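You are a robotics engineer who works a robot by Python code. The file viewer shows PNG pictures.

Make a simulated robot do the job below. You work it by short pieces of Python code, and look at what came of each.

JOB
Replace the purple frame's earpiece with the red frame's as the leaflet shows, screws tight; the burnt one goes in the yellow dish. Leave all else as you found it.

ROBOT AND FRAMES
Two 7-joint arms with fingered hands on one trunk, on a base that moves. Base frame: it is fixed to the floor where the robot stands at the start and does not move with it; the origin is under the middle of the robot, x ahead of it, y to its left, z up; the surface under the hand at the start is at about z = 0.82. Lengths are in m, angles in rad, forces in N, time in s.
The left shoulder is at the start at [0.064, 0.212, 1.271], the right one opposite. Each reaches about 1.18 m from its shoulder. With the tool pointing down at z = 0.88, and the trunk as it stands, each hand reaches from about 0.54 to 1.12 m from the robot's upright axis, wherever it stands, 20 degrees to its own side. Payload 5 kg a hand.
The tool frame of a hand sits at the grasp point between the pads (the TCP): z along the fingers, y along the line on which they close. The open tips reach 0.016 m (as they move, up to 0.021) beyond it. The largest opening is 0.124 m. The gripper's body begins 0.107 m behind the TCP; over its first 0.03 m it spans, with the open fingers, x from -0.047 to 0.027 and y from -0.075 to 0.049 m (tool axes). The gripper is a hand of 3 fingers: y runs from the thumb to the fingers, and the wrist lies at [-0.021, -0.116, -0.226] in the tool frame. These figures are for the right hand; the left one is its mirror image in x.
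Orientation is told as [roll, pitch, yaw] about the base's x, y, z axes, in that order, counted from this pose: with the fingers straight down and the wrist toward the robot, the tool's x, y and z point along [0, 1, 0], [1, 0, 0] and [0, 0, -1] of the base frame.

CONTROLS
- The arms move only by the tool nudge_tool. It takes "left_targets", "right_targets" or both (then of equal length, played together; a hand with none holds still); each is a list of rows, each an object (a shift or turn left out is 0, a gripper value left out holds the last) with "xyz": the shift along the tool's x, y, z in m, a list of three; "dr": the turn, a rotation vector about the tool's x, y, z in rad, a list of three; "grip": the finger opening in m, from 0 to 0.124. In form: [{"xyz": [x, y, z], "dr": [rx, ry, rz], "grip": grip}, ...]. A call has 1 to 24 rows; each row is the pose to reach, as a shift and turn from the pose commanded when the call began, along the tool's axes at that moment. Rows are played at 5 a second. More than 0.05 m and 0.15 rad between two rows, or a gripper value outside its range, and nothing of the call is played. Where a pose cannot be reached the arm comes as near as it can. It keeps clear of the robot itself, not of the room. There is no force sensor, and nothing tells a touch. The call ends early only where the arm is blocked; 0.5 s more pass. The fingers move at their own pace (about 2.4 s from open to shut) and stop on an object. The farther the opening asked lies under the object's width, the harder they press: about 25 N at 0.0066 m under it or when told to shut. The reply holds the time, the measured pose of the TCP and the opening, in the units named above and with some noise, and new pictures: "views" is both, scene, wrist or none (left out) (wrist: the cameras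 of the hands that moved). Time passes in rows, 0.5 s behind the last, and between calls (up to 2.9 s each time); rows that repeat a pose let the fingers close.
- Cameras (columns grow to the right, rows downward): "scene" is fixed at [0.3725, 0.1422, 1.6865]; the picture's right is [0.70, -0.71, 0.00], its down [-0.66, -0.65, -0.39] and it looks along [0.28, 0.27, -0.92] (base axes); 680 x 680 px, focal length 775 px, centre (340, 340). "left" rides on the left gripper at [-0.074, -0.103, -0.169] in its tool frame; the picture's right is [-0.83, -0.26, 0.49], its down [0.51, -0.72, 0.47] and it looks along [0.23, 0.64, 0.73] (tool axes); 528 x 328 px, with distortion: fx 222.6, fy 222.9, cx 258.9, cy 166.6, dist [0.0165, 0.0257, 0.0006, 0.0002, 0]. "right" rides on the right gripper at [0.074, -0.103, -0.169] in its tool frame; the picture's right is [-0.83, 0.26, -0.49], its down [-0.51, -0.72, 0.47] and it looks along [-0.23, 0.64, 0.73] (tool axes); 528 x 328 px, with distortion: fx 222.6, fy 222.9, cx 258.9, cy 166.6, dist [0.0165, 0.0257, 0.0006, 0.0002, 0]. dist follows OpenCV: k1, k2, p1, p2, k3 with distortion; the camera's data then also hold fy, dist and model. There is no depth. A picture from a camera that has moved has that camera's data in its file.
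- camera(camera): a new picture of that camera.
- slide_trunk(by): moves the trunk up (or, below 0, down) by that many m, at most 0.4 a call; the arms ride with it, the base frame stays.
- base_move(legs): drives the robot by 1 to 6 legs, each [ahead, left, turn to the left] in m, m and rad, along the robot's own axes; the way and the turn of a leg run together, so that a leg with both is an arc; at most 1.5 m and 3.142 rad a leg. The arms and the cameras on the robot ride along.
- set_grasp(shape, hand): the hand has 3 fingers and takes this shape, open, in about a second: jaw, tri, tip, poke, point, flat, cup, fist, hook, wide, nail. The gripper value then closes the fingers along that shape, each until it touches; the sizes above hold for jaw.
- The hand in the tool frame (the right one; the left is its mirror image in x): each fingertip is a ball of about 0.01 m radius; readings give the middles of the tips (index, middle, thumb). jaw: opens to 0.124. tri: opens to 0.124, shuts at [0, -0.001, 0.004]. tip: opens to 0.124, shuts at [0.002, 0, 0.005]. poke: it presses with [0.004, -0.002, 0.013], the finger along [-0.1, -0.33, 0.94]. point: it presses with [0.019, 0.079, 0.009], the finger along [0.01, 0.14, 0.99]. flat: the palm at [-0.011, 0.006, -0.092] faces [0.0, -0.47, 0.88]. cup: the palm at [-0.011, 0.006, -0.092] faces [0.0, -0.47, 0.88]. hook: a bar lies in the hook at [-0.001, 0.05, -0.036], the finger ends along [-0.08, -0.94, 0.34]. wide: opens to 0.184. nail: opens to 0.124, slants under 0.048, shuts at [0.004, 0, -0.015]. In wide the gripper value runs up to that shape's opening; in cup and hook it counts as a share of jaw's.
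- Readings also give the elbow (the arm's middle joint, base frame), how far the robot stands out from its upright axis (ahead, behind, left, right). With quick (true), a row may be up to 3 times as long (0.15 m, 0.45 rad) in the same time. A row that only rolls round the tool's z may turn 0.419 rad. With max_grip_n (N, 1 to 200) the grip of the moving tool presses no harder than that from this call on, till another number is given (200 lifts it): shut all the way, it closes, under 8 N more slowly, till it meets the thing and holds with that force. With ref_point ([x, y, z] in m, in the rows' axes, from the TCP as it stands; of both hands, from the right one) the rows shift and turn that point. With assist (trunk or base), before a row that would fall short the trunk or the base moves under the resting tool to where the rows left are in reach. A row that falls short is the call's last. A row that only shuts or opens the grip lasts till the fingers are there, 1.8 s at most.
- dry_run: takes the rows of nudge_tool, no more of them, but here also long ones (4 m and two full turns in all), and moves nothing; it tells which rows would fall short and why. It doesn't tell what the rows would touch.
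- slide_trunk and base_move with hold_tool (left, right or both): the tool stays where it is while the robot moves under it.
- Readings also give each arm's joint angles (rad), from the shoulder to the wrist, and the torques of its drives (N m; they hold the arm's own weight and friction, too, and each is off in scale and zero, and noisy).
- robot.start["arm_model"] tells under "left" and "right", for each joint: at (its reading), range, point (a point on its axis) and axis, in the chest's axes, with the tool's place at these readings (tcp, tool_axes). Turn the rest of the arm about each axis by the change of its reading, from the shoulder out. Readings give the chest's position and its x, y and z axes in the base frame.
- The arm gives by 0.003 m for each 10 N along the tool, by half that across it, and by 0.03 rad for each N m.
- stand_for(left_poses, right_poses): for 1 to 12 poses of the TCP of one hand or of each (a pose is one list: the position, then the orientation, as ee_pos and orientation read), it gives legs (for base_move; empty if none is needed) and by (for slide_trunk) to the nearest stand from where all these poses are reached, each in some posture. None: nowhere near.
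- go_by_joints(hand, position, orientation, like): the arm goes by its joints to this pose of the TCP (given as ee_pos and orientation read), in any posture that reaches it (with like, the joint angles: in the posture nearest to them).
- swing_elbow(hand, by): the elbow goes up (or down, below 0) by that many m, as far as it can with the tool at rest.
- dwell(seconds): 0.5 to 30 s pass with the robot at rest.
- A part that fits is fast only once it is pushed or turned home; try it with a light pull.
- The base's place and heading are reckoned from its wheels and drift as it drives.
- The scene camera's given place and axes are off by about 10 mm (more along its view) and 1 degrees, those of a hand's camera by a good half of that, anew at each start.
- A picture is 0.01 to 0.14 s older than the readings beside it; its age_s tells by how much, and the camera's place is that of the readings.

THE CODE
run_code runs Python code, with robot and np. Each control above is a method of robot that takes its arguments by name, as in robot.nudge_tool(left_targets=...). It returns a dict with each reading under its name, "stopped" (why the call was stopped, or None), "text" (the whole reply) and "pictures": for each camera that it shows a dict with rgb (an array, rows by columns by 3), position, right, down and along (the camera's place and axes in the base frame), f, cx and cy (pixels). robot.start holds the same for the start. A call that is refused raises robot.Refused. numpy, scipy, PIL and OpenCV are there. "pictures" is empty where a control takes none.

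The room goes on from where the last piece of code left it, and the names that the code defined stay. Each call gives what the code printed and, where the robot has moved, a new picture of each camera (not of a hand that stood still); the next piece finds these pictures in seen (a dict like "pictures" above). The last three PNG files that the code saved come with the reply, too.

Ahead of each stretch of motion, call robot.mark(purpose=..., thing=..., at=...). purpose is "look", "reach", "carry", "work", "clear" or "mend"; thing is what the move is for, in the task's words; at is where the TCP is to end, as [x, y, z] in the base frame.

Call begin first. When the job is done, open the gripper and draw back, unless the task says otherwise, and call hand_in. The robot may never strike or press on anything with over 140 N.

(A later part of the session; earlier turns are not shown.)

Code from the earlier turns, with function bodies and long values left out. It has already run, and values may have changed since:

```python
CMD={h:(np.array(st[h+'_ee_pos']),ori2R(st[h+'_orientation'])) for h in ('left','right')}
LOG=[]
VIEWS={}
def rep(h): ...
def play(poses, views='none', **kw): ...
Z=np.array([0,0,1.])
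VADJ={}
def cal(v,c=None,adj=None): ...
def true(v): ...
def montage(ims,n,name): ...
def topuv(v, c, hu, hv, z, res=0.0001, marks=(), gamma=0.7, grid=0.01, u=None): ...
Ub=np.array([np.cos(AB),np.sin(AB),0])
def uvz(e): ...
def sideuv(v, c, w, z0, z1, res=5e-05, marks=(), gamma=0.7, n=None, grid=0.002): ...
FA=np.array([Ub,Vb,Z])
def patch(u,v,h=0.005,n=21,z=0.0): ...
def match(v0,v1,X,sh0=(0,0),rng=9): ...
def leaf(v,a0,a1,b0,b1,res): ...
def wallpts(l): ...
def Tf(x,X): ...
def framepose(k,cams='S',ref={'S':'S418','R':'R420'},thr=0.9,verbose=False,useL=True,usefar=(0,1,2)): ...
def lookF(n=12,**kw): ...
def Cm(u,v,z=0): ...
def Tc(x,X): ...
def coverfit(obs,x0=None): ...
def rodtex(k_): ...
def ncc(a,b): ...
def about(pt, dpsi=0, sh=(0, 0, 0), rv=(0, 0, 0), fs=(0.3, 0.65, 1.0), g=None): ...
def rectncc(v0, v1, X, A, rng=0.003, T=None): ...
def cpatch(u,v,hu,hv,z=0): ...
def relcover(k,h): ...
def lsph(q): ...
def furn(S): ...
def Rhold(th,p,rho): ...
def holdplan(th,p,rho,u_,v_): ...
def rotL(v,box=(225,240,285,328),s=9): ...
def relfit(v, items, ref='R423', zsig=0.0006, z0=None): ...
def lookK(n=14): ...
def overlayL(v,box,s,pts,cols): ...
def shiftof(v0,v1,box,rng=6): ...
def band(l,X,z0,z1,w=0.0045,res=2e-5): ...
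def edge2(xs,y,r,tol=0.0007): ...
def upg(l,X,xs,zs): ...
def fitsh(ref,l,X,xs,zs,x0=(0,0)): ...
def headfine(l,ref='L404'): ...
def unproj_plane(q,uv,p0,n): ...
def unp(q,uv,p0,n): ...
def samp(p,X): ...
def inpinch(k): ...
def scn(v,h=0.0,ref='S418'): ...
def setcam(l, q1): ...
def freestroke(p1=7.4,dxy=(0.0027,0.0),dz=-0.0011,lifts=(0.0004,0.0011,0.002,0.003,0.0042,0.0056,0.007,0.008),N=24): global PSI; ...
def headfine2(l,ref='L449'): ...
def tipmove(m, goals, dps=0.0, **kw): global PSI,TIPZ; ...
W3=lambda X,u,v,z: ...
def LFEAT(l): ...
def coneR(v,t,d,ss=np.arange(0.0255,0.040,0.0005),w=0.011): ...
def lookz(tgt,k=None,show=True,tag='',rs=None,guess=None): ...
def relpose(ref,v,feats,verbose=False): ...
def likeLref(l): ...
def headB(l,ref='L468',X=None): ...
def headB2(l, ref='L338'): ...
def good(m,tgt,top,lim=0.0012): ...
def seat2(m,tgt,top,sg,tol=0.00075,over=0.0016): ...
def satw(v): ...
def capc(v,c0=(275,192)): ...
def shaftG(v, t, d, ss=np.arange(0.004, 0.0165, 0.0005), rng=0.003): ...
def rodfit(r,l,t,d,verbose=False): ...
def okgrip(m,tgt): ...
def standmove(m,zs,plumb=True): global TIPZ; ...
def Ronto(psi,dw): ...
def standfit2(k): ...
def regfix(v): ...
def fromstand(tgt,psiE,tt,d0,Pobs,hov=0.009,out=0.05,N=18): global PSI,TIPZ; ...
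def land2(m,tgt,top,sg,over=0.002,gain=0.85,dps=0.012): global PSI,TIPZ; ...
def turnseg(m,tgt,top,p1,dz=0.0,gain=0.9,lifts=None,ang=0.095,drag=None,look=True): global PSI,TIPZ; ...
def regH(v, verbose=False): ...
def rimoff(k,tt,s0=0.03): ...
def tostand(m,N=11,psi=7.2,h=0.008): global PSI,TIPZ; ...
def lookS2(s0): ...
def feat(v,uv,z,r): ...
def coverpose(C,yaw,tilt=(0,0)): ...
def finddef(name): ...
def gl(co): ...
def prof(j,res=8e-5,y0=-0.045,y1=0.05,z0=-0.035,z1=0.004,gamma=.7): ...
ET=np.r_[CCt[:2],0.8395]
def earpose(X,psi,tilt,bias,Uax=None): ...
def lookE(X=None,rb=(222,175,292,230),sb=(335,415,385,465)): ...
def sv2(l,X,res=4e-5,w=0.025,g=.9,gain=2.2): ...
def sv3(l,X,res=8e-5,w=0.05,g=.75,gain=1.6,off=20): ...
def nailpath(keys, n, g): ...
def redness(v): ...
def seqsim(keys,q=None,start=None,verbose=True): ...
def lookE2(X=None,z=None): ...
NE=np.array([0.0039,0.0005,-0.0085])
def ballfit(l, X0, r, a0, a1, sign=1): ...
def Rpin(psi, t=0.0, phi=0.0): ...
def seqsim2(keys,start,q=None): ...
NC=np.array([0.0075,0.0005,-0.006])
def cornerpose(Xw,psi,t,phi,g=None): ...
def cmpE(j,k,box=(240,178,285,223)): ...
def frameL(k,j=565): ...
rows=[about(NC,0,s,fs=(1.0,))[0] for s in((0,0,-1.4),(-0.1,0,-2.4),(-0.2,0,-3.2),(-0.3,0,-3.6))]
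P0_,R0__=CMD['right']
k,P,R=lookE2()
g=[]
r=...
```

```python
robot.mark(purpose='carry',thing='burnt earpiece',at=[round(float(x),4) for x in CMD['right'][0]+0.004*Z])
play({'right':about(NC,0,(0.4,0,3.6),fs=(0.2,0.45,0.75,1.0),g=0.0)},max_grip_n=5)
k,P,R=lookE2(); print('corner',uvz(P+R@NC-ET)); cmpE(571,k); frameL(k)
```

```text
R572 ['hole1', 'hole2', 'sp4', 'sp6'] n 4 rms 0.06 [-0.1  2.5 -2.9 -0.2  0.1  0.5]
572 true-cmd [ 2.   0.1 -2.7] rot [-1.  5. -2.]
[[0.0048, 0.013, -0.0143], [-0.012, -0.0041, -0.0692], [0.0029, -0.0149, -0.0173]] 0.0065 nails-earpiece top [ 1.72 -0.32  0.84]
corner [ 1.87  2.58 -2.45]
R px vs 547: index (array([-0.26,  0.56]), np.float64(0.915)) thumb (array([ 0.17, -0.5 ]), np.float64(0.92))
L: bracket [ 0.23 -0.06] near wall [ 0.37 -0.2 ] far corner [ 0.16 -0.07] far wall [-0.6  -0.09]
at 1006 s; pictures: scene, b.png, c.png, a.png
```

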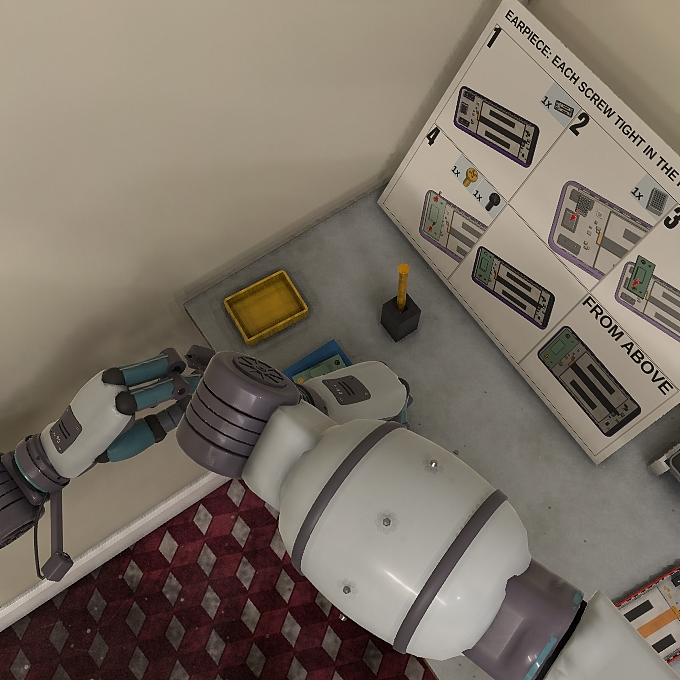

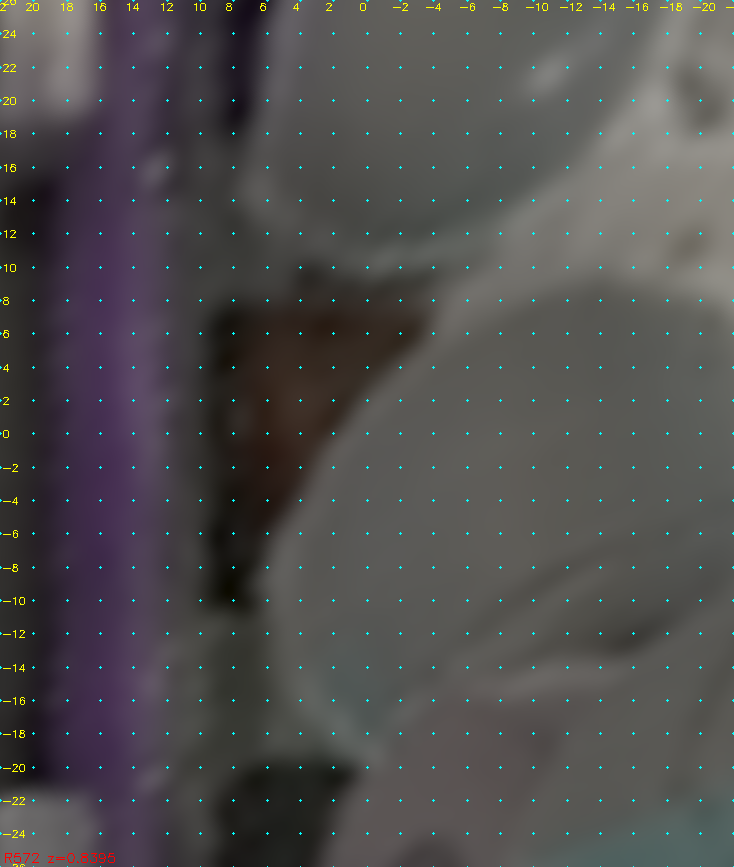

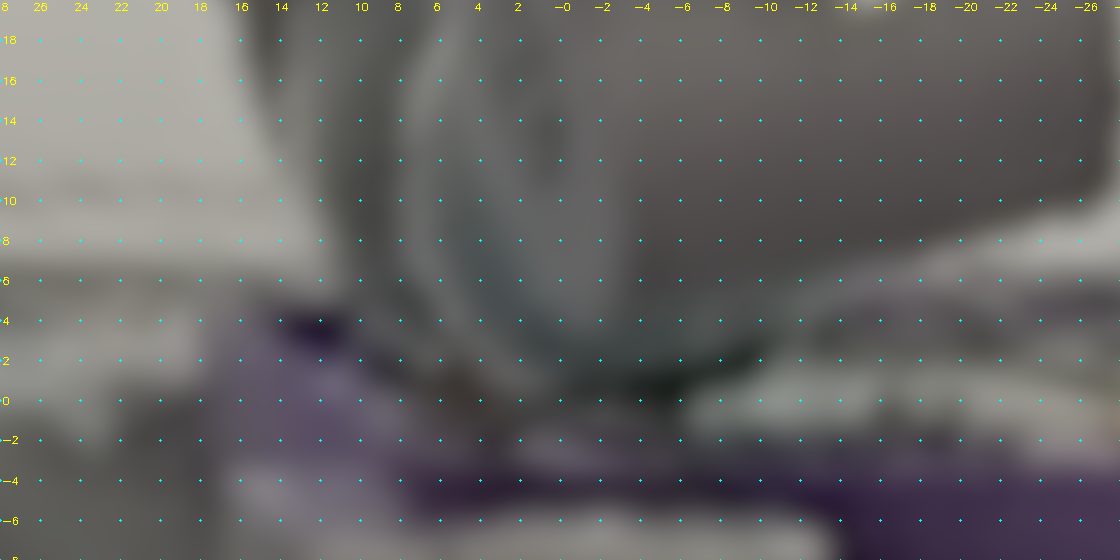

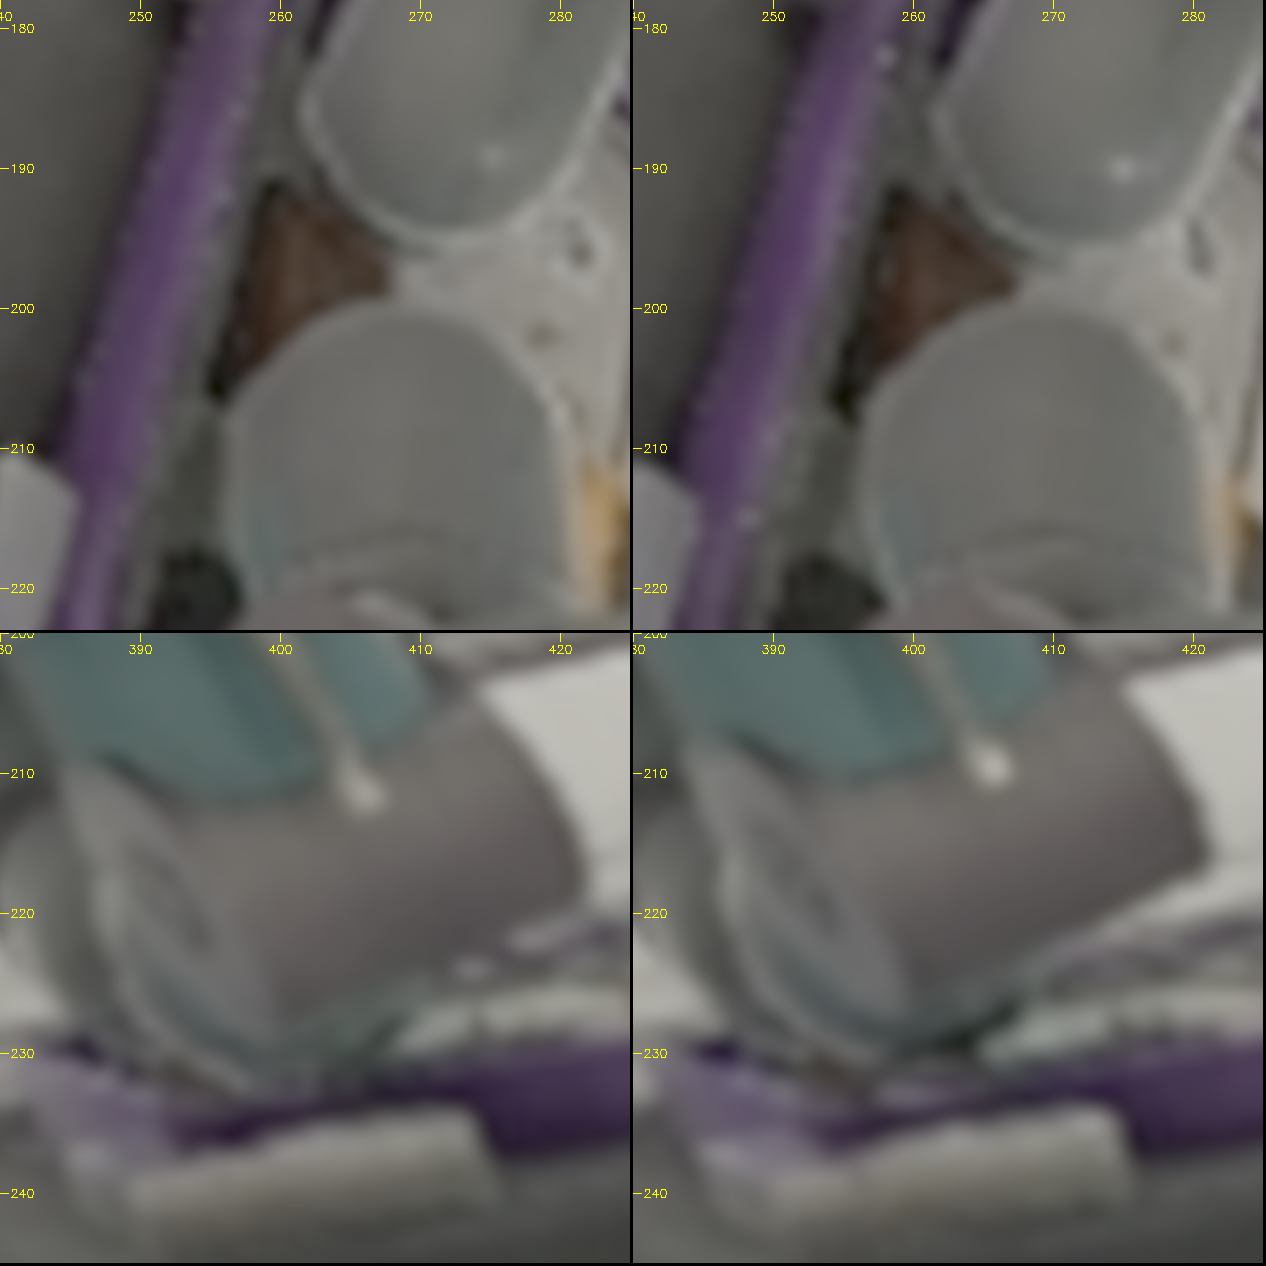

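```python
play({'right':about(NC,0,(0.0,0,4.0),fs=(0.25,0.6,1.0),g=0.0)},max_grip_n=5)
k,P,R=lookE2(); print('corner',uvz(P+R@NC-ET)); cmpE(572,k); frameL(k)
```

```text
R573 ['hole1', 'hole2', 'sp2', 'sp4', 'sp5', 'sp6'] n 6 rms 0.07 [ 0.7  2.6 -3.   0.3  0.3  0.5]
573 true-cmd [ 1.1 -0.2 -2.2] rot [0. 7. 0.]
[[0.0059, 0.0081, -0.0157], [-0.012, -0.0041, -0.0692], [0.0029, -0.0123, -0.0183]] 0.0031 nails-earpiece top [ 0.91 -0.76  5.43]
corner [1.04 2.14 2.14]
R px vs 547: index (array([-0.93,  3.22]), np.float64(0.841)) thumb (array([ 1.33, -3.7 ]), np.float64(0.873))
L: bracket [ 0.38 -0.25] near wall [ 0.24 -0.3 ] far corner [ 0.13 -0.06] far wall [-0.41 -0.12]
at 1008 s; pictures: scene, right, b.png, c.png, a.png
```

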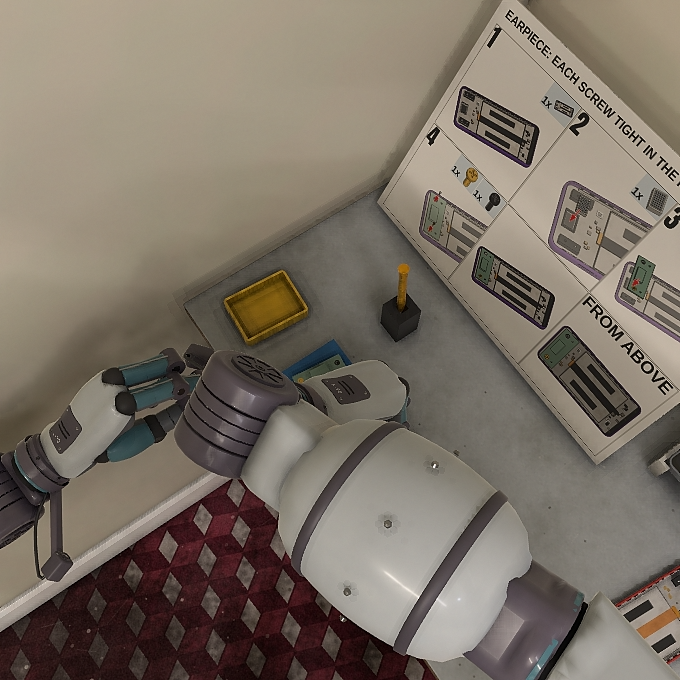

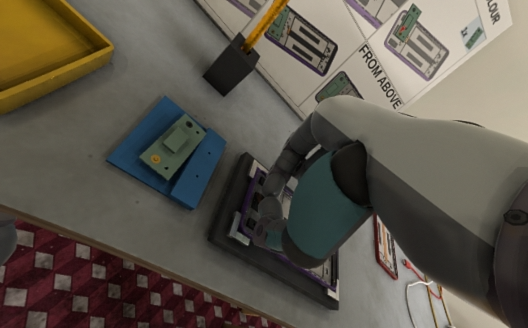

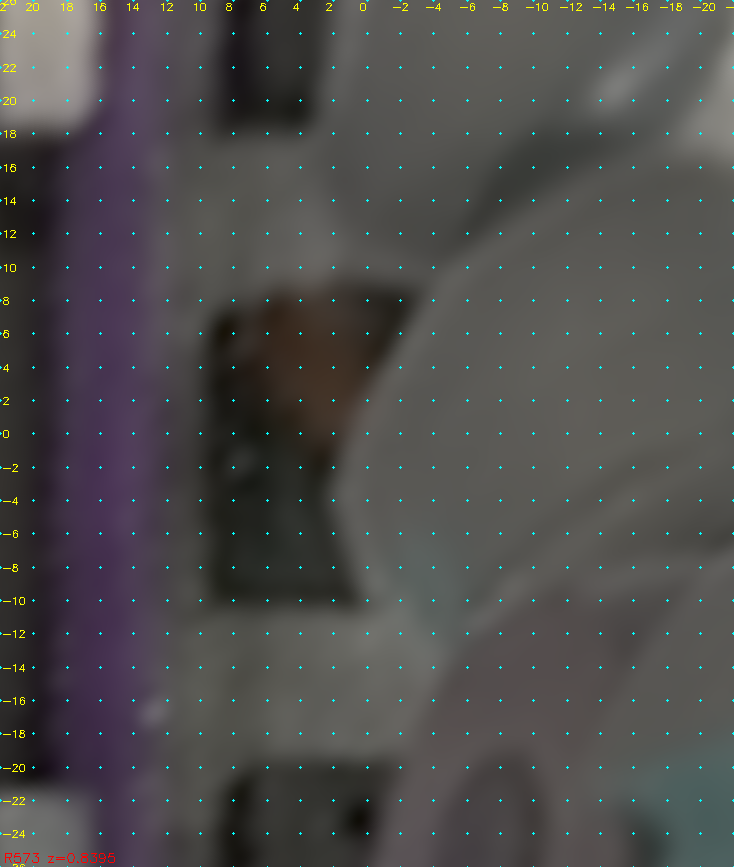

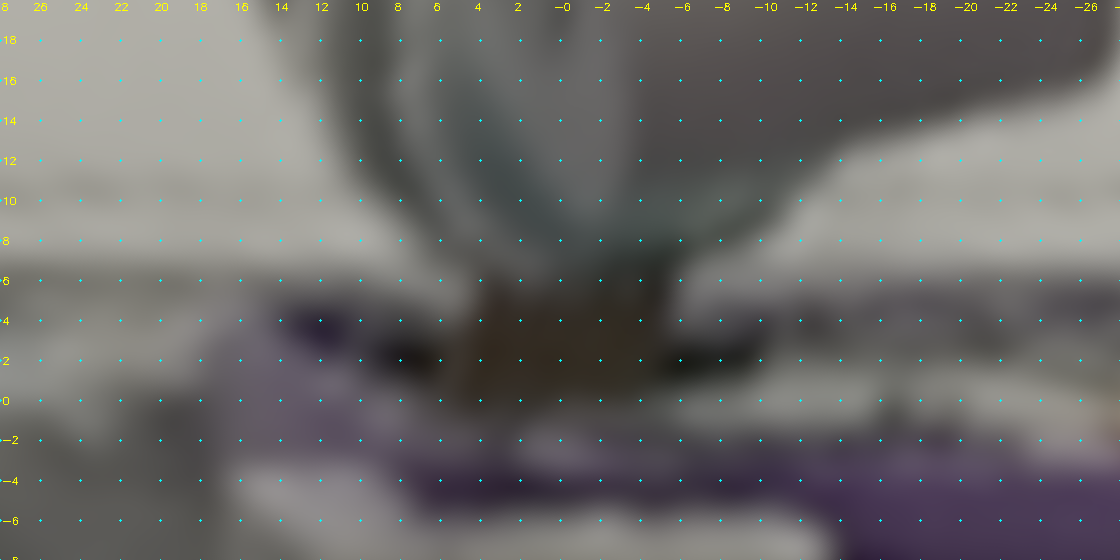

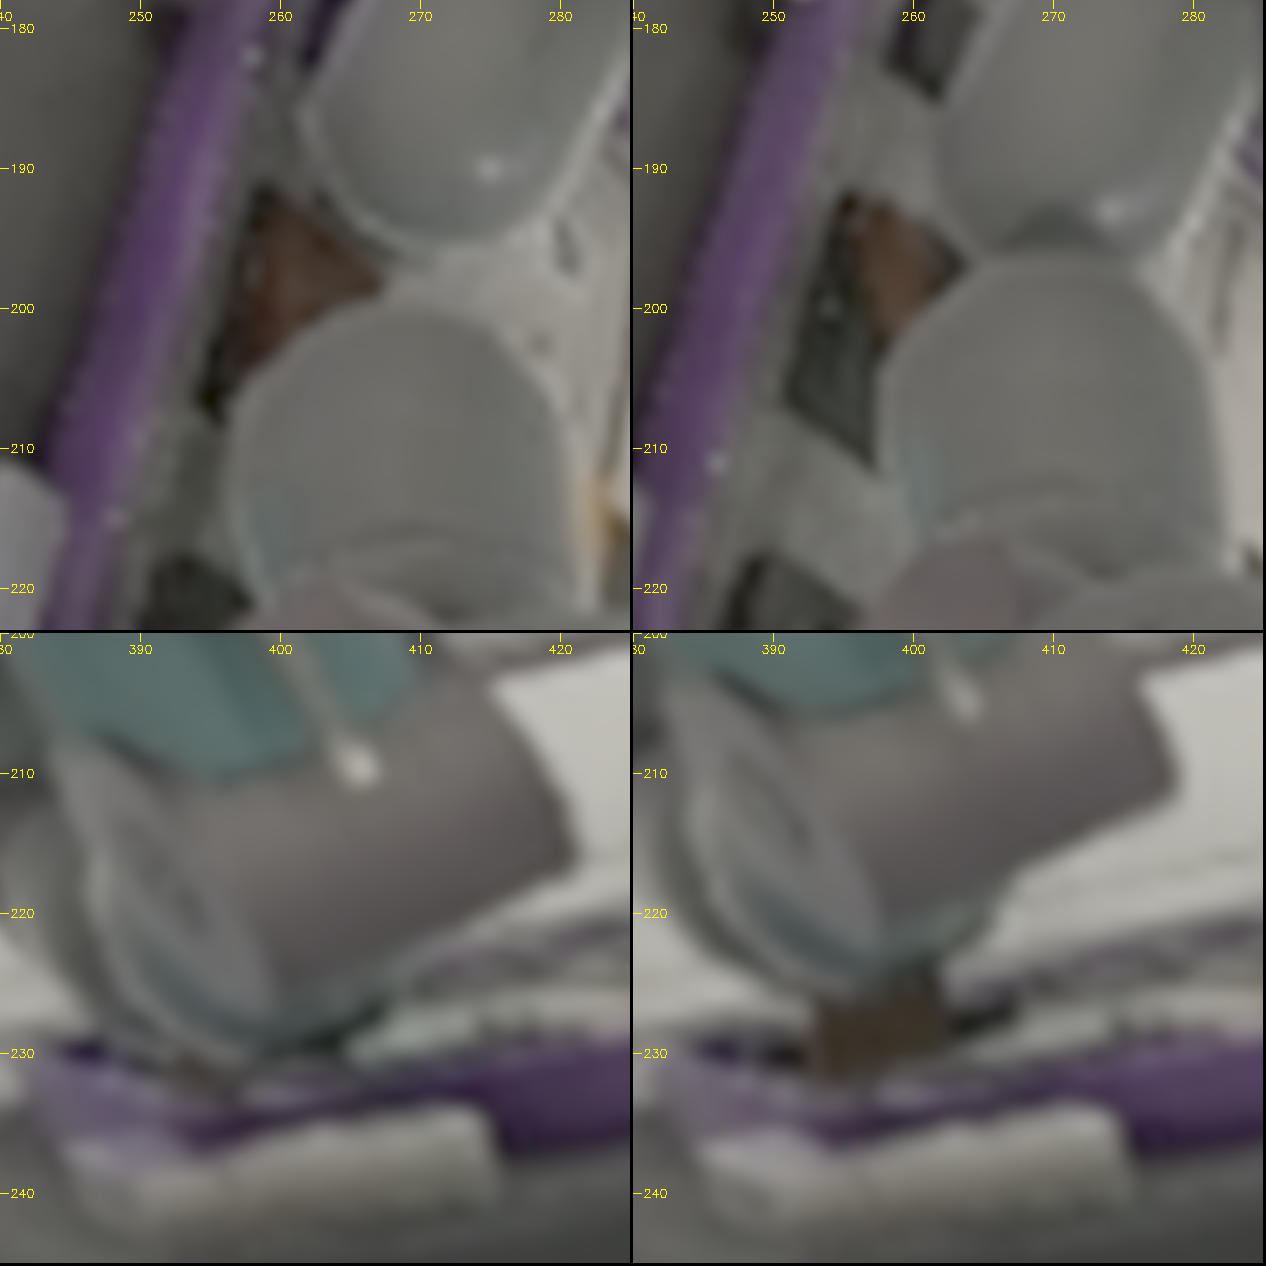

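```python
robot.mark(purpose='mend',thing='burnt earpiece',at=[round(float(x),4) for x in CMD['right'][0]-0.0045*Ub-0.0035*Z])
play({'right':about(NC,0,(-4.5,0,-3.5),fs=(0.2,0.45,0.75,1.0),g=0.0)},max_grip_n=4)
k,P,R=lookE2(); print('corner',uvz(P+R@NC-ET)); cmpE(573,k); frameL(k)
```

```text
R574 ['hole1', 'hole2', 'sp2', 'sp4', 'sp5', 'sp6'] n 6 rms 0.06 [ 1.   2.2 -2.3 -0.4 -0.1  0.8]
574 true-cmd [ 2.  -0.7 -3. ] rot [ 0.  6. -1.]
[[0.0057, 0.008, -0.0145], [-0.0119, -0.0036, -0.067], [0.0033, -0.0098, -0.0167]] 0.0001 nails-earpiece top [-2.59 -1.1   1.05]
corner [-2.44  1.79 -2.24]
R px vs 547: index (array([0.36, 1.14]), np.float64(0.85)) thumb (array([ 1.71, -5.39]), np.float64(0.868))
L: bracket [ 0.32 -0.22] near wall [ 0.33 -0.29] far corner [ 0.37 -0.37] far wall [-0.26 -0.3 ]
at 1009 s; pictures: scene, right, b.png, c.png, a.png
```

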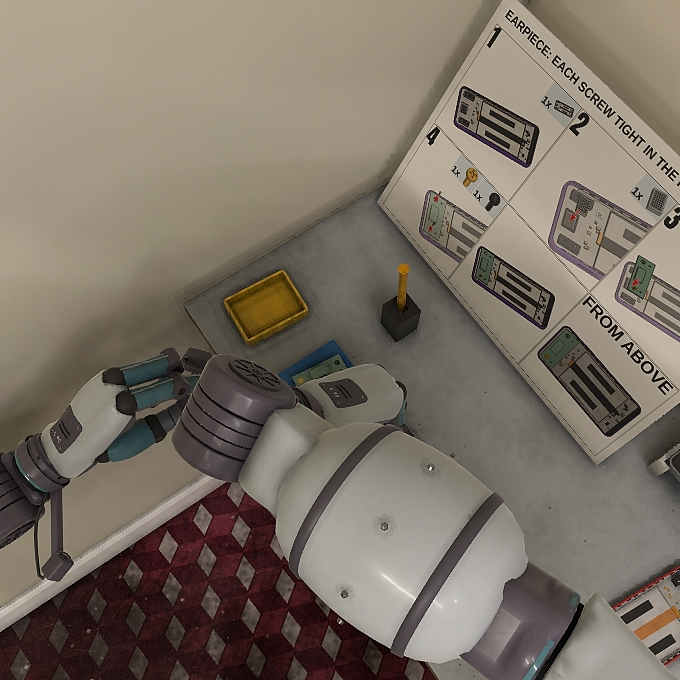

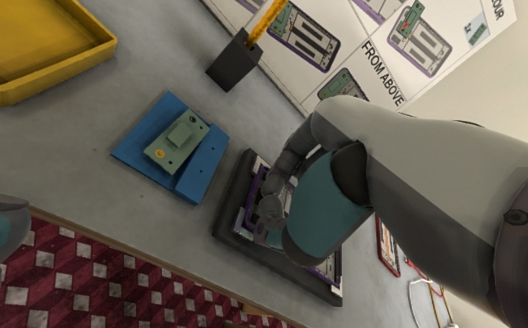

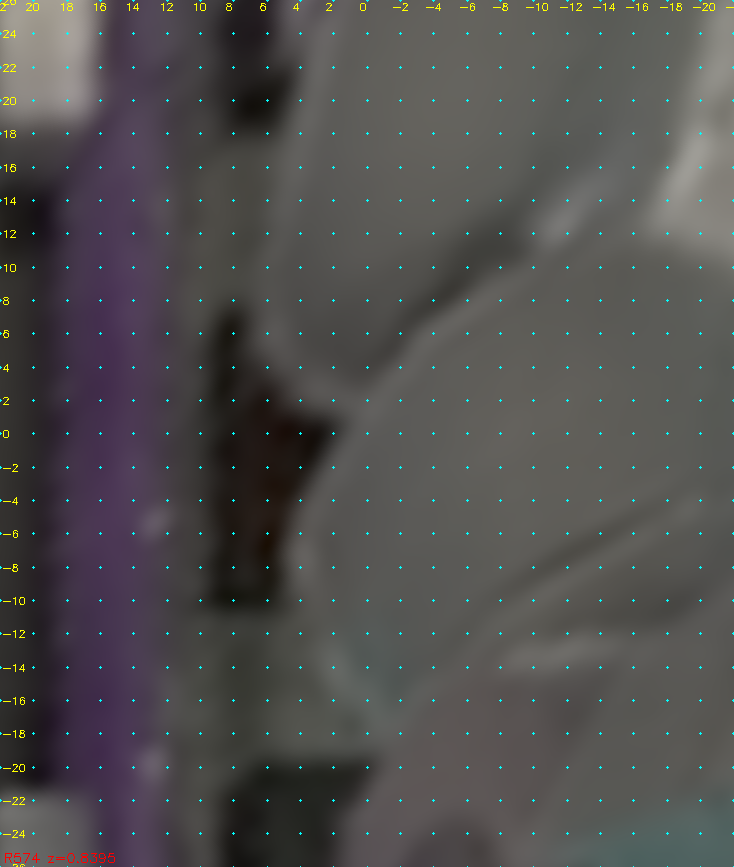

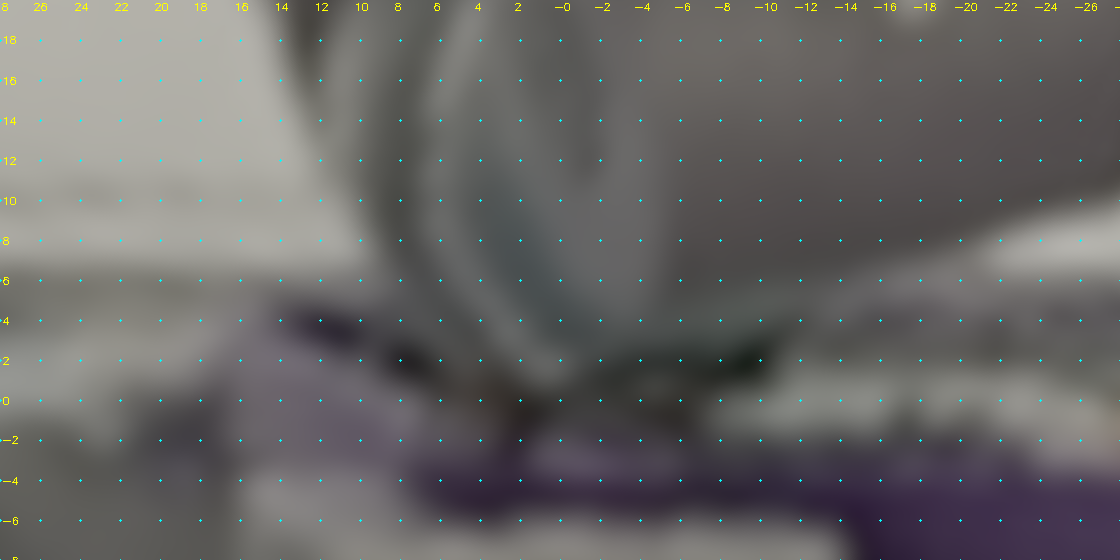

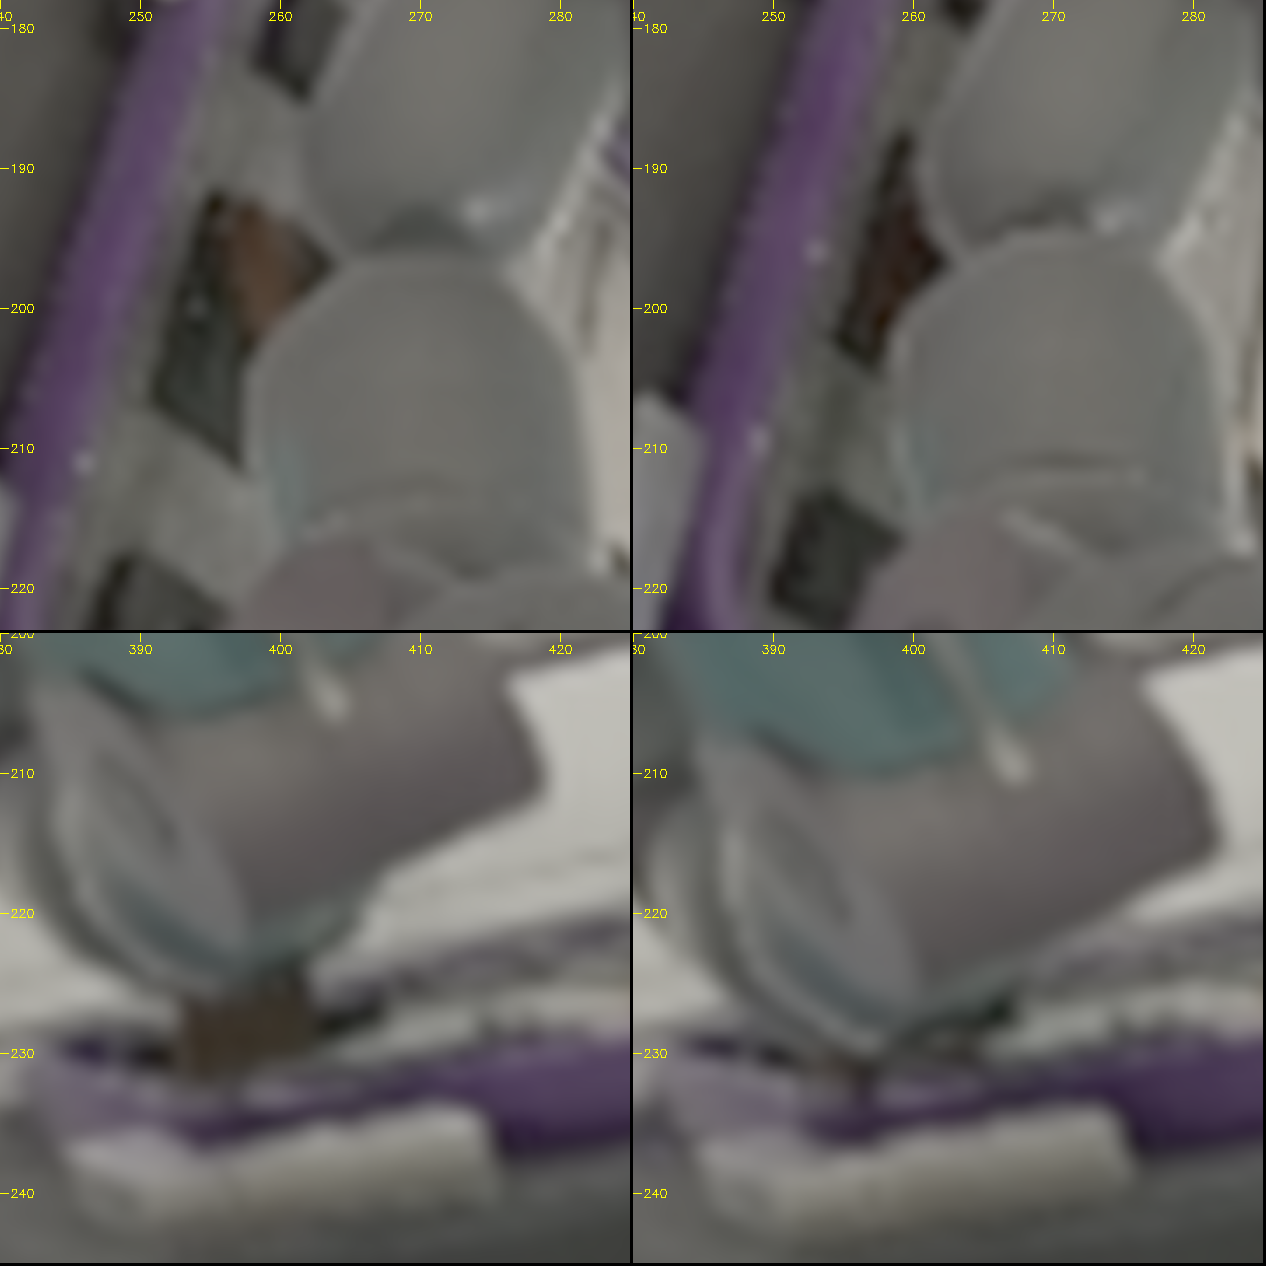

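```python
play({'right':about(NC,0,(1.0,0,8.0),fs=(0.3,0.65,1.0),g=None)[:1]+about(NC,0,(1.0,0,8.0),fs=(0.65,1.0,1.0),g=0.0145)},max_grip_n=5)
k,P,R=lookE2(); print('corner',uvz(P+R@NC-ET)); cmpE(574,k); frameL(k)
```

```text
R575 ['hole1', 'hole2', 'sp2', 'sp4', 'sp6'] n 5 rms 0.04 [ 0.8  2.2 -2.6 -0.   0.2  1. ]
575 true-cmd [ 2.4 -0.5 -2.6] rot [ 0.  7. -0.]
[[0.0052, 0.0175, -0.0139], [-0.0122, -0.0036, -0.0567], [0.0027, -0.0182, -0.0155]] 0.0124 nails-earpiece top [-1.3  -0.84  9.47]
corner [-1.16  2.06  6.18]
R px vs 547: index (array([ 0.75, -2.84]), np.float64(0.827)) thumb (array([-0.83,  1.63]), np.float64(0.735))
L: bracket [ 0.37 -0.39] near wall [ 0.27 -0.29] far corner [-0.11 -0.21] far wall [-0.65 -0.23]
at 1010 s; pictures: scene, right, b.png, c.png, a.png
```

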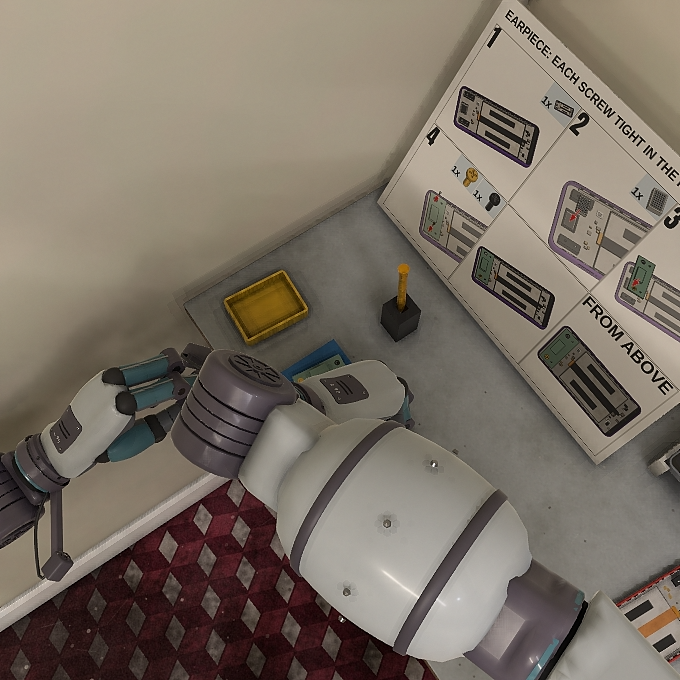

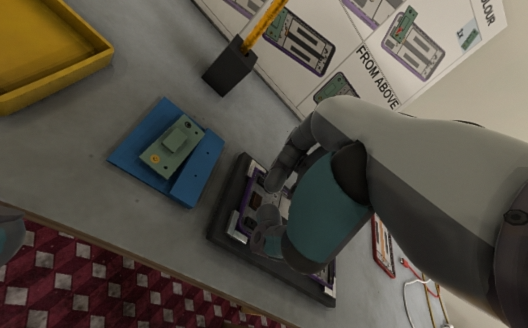

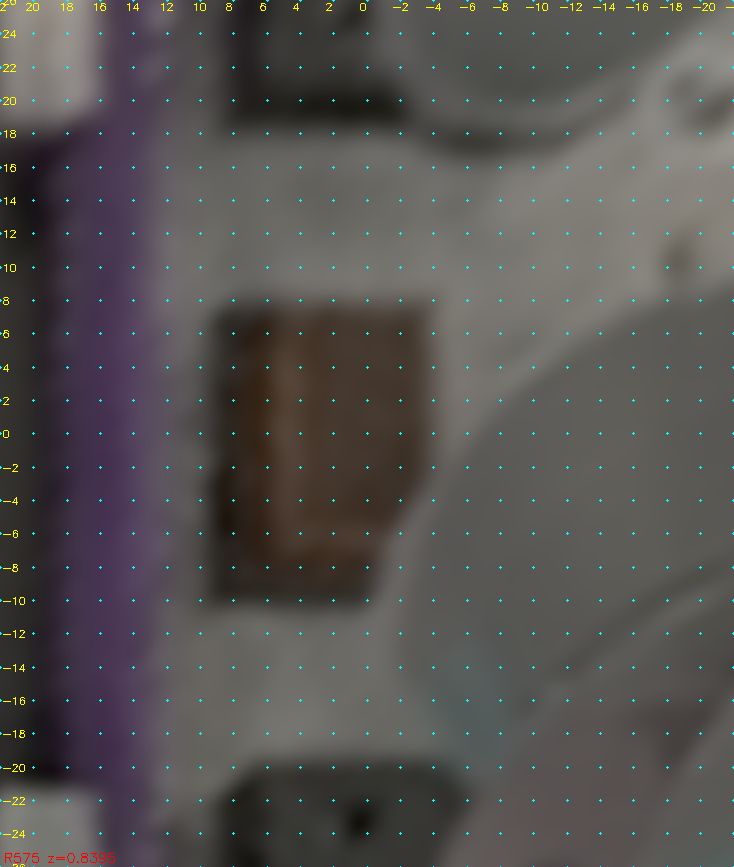

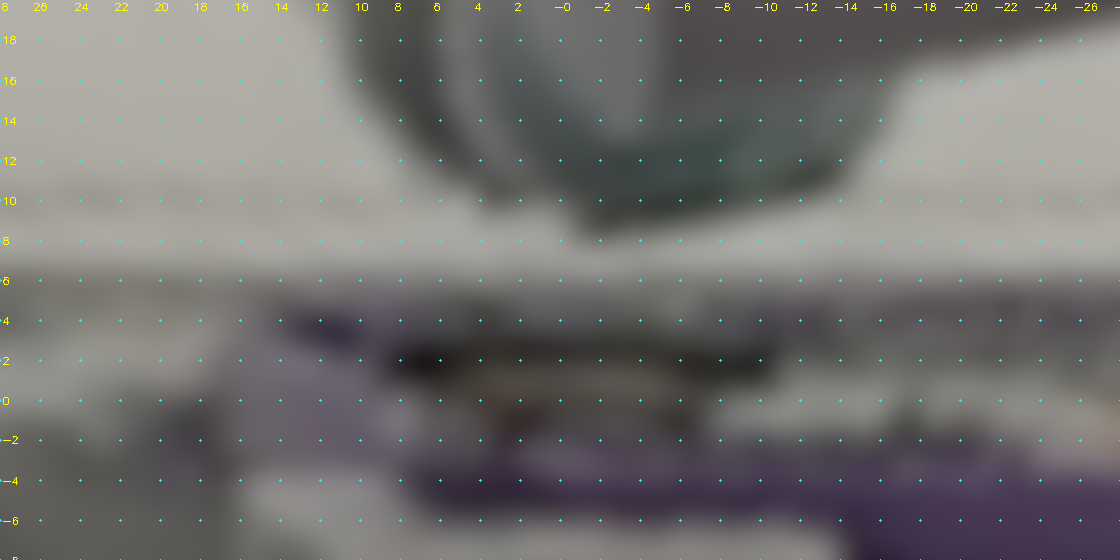

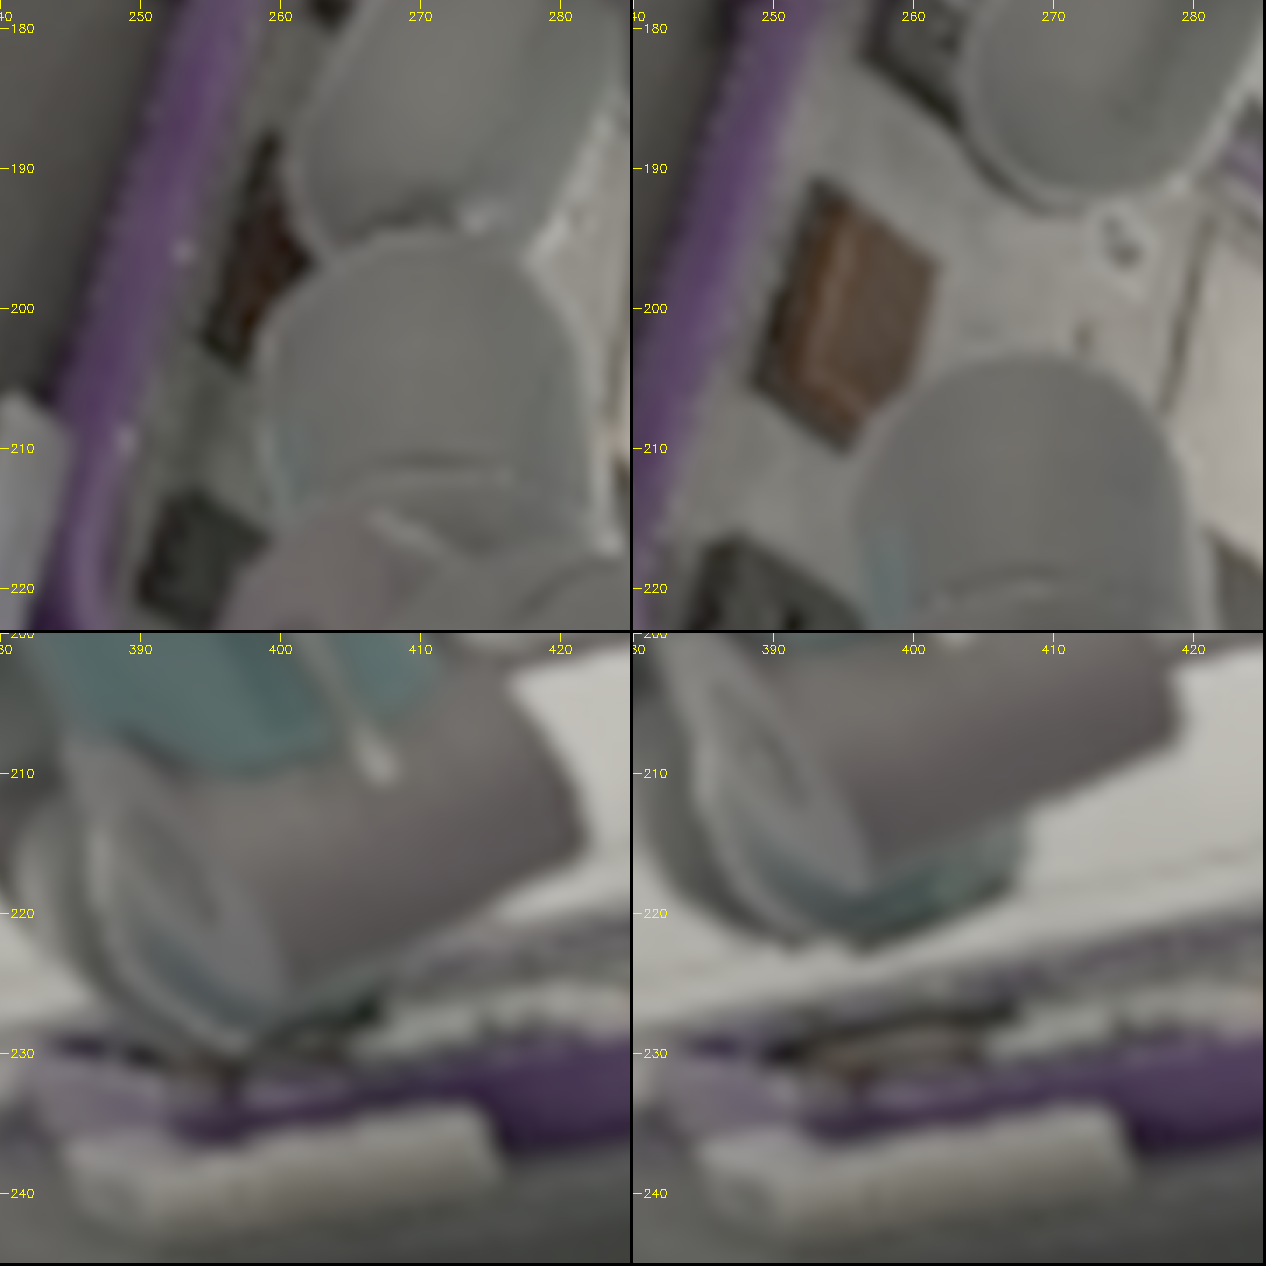

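```python
def bracketU(k):
    im=topuv('R%d'%k,ET,0.026,0.022,ET[2],res=1e-4,u=Ub,grid=1.0,gamma=1.0).astype(float).mean(2)
    # rows: U from +26 down; columns V from +22
    col=im[:,15:40].mean(1); us=26-np.arange(len(col))*0.1
    m=(us<-18)&(us>-25); gsm=np.gradient(np.convolve(col,np.ones(9)/9,'same'))
    w=np.clip(gsm[m],0,None)**2; return float((us[m]*w).sum()/w.sum())
for k in range(546,576):
    if 'R%d'%k in VIEWS:
        try:
            P_,R_=true('R%d'%k); lg=VIEWS['R%d'%k]['log']
            print(k,'bracket %.2f'%bracketU(k),'corner',uvz(P_+R_@NC-ET),'gap',lg.get('right_finger_gap'),np.round(VADJ['R%d'%k][:3]@FA.T*1e3,1))
        except Exception as e: print(k,e)
```

```text
546 bracket -21.84 corner [ 1.84  2.95 -3.41] gap 0.0087 [-0.1  2.8 -2.4]
547 bracket -21.84 corner [ 1.82  2.94 -3.4 ] gap 0.0087 [-0.1  2.8 -2.4]
548 bracket -21.62 corner [ 2.09  3.58 -1.7 ] gap 0.0077 [ 0.9  2.8 -2.7]
549 bracket -21.71 corner [ 2.11  3.63 -1.9 ] gap 0.0077 [ 0.9  2.9 -2.9]
550 bracket -21.52 corner [1.96 3.56 1.19] gap 0.0062 [ 0.   2.3 -2.4]
551 bracket -21.62 corner [ 0.65  3.52 -2.32] gap 0.0093 [ 0.2  2.7 -1.6]
552 bracket -22.04 corner [ 1.11  3.37 -3.32] gap 0.0034 [ 0.1  2.8 -2.4]
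553 bracket -21.80 corner [ 1.05  3.14 -2.71] gap 0.0117 [ 0.1  2.8 -2.3]
554 bracket -22.05 corner [-0.17  3.89 -1.61] gap 0.0111 [ 1.2  2.7 -2.6]
555 bracket -21.77 corner [ 1.25  3.7  -2.71] gap 0.0124 [-0.4  2.9 -2.8]
556 bracket -21.74 corner [ 1.29  4.04 -3.24] gap 0.0083 [ 0.4  3.  -2.2]
557 bracket -21.70 corner [ 1.11  3.79 -2.27] gap 0.0057 [-0.4  2.8 -2.7]
558 bracket -21.54 corner [0.82 1.9  0.37] gap 0.0108 [ 0.5  2.1 -2.4]
559 bracket -21.73 corner [ 4.78  2.89 -2.56] gap 0.0122 [ 0.4  2.2 -2.9]
560 bracket -22.45 corner [ 3.45  3.31 -1.66] gap 0.0115 [ 0.5  2.1 -3. ]
561 bracket -21.93 corner [ 1.32  2.51 -2.13] gap 0.0137 [ 0.4  2.5 -3.1]
562 bracket -21.84 corner [ 1.5   2.69 -4.39] gap 0.0054 [-0.2  2.2 -2.1]
563 bracket -22.05 corner [ 0.77  2.19 -3.51] gap 0.0105 [ 0.5  1.8 -2.2]
564 bracket -21.87 corner [ 0.74  2.41 -3.92] gap 0.0105 [ 0.4  1.8 -2.5]
565 bracket -21.79 corner [ 2.06  2.1  -4.22] gap 0.0094 [ 0.6  2.  -2.6]
566 bracket -21.76 corner [ 1.71  2.44 -4.  ] gap 0.0085 [ 0.2  2.3 -3.4]
567 bracket -21.72 corner [ 1.51  2.44 -3.83] gap 0.0085 [-0.   2.2 -3.3]
568 bracket -21.96 corner [ 1.29  2.43 -3.42] gap 0.0085 [-0.3  2.4 -2.8]
569 bracket -21.87 corner [ 1.2  2.4 -2.1] gap 0.008 [-0.   2.8 -2.8]
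570 bracket -21.73 corner [ 2.05  2.37 -3.65] gap 0.0077 [-0.1  2.8 -2.9]
571 bracket -21.54 corner [ 2.04  2.05 -4.02] gap 0.0081 [-0.3  2.9 -3.1]
572 bracket -21.80 corner [ 1.87  2.58 -2.45] gap 0.0065 [-0.5  2.4 -2.9]
573 bracket -21.67 corner [1.04 2.14 2.14] gap 0.0031 [ 0.2  2.7 -3. ]
574 bracket -21.90 corner [-2.44  1.79 -2.24] gap 0.0001 [ 0.6  2.4 -2.3]
575 bracket -21.53 corner [-1.16  2.06  6.18] gap 0.0124 [ 0.4  2.3 -2.6]
at 1010 s; pictures: none, as the robot has not moved
```

```python
q=cal('L575'); d=ET-q['position']; print('L cam rel ET',uvz(-d), 'elev',np.degrees(np.arcsin(-d[2]/np.linalg.norm(d))))
q=cal('R575'); print('R cam rel ET',uvz(q['position']-ET))
for k in range(520,546):
    if 'R%d'%k in VIEWS and 'L%d'%k in VIEWS:
        P_,R_=true('R%d'%k); lg=VIEWS['R%d'%k]['log']; print(k,uvz(P_+R_@NE-ET),'y axis',np.round(FA@R_[:,1],2),'x',np.round(FA@R_[:,0],2),'gap',lg.get('right_finger_gap'),uvz(cal('L%d'%k)['position']-ET))
```

```text
L cam rel ET [-310.21   66.13   35.62] elev 6.408100286426172
R cam rel ET [-111.7   115.02  155.25]
520 [24.22  1.57 99.41] y axis [ 0.8  -0.6   0.07] x [0.6  0.8  0.01] gap 0.0051 [-115.5    46.45   54.75]
521 [ 23.19  -1.85 104.64] y axis [0.17 0.98 0.07] x [-0.99  0.17  0.02] gap 0.0051 [-115.09   46.57   54.47]
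522 [-23.88  -0.11 106.62] y axis [ 0.72 -0.69  0.07] x [0.69 0.72 0.02] gap 0.0049 [-148.19   46.6    51.75]
523 [-23.93  -0.37  98.12] y axis [ 0.75 -0.66  0.07] x [0.66 0.75 0.02] gap 0.0049 [-148.62   46.32   51.66]
524 [-23.63   1.22 103.54] y axis [0.41 0.91 0.07] x [-0.91  0.4   0.03] gap 0.0047 [-148.46   46.77   51.35]
525 [117.94  93.96 136.5 ] y axis [0.45 0.89 0.08] x [-0.89  0.45  0.01] gap 0.0047 [-213.95   40.05   54.49]
526 [117.82  92.72 103.36] y axis [0.45 0.89 0.08] x [-0.89  0.45  0.01] gap 0.0047 [-213.85   39.99   54.48]
527 [117.99  93.08  96.36] y axis [0.45 0.89 0.08] x [-0.89  0.45  0.01] gap 0.0047 [-213.93   39.88   54.2 ]
528 [ 0.34 -0.19 10.28] y axis [0.04 1.   0.  ] x [-1.    0.04  0.01] gap 0.0129 [-309.58   66.49   35.49]
529 [ 0.89 -0.5   3.91] y axis [0.05 1.   0.  ] x [-1.    0.05  0.01] gap 0.0114 [-309.85   66.77   35.01]
530 [1.48 0.02 4.24] y axis [0.05 1.   0.  ] x [-1.    0.05  0.01] gap 0.0067 [-309.59   65.26   34.66]
531 [1.48 0.04 4.2 ] y axis [0.05 1.   0.  ] x [-1.    0.05  0.01] gap 0.0067 [-309.7    66.47   35.42]
532 [0.82 1.42 8.61] y axis [ 0.04  1.   -0.  ] x [-1.    0.04  0.01] gap 0.0062 [-309.76   66.64   35.15]
533 [ 0.09  1.57 23.94] y axis [ 0.04  1.   -0.  ] x [-1.    0.04  0.01] gap 0.0061 [-309.69   66.67   35.13]
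535 [ 7.11 98.12 -2.52] y axis [0.14 0.99 0.01] x [-0.99  0.13  0.07] gap 0.0057 [-309.25   66.84   35.36]
536 [ 8.41 96.61 -8.27] y axis [ 0.14  0.99 -0.05] x [-0.99  0.14  0.06] gap 0.0066 [-309.62   66.41   35.29]
537 [ 8.81 96.65  1.73] y axis [ 0.14  0.99 -0.05] x [-0.99  0.14  0.06] gap 0.0091 [-309.2    66.83   35.33]
538 [1.71 2.06 9.05] y axis [0.03 0.99 0.13] x [-1.    0.03  0.  ] gap 0.0091 [-309.26   66.48   35.54]
539 [ 0.4  -0.19  2.03] y axis [0.03 0.99 0.13] x [-1.    0.03  0.  ] gap 0.0091 [-309.31   66.67   35.44]
540 [ 1.81 -0.67 -0.33] y axis [0.04 0.99 0.13] x [-1.    0.03  0.  ] gap 0.0014 [-309.36   66.36   35.59]
541 [2.14 1.84 8.31] y axis [ 1.   -0.04  0.01] x [0.04 1.   0.  ] gap 0.0132 [-309.33   66.83   35.5 ]
542 [ 1.93 -0.2   0.55] y axis [ 1.   -0.03  0.01] x [0.03 1.   0.  ] gap 0.009 [-309.34   66.58   35.54]
543 [ 1.83 -0.08 -0.2 ] y axis [ 1.   -0.03  0.01] x [0.03 1.   0.  ] gap 0.0095 [-309.69   66.62   35.6 ]
544 [ 2.87 -0.25 -0.9 ] y axis [ 1.   -0.04  0.01] x [0.04 1.   0.  ] gap 0.0014 [-309.12   66.63   35.5 ]
545 [ 0.22  0.19 -0.81] y axis [ 1.   -0.03  0.01] x [0.03 1.   0.  ] gap 0.0103 [-309.5    66.52   35.49]
at 1010 s; pictures: none, as the robot has not moved
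```

```python
ims=[]
for k in (528,533,538,539):
    P_,R_=true('R%d'%k); c=P_+R_@NE
    if 'L%d'%k not in VADJ or not np.any(VADJ['L%d'%k]): VADJ['L%d'%k]=VADJ['L538'].copy()
    ims.append(sideuv('L%d'%k,c,0.032,-0.008,0.026,res=8e-5,grid=0.002,gamma=.6))
montage(ims,2,'a.png')
```

```text
at 1010 s; pictures: a.png
```

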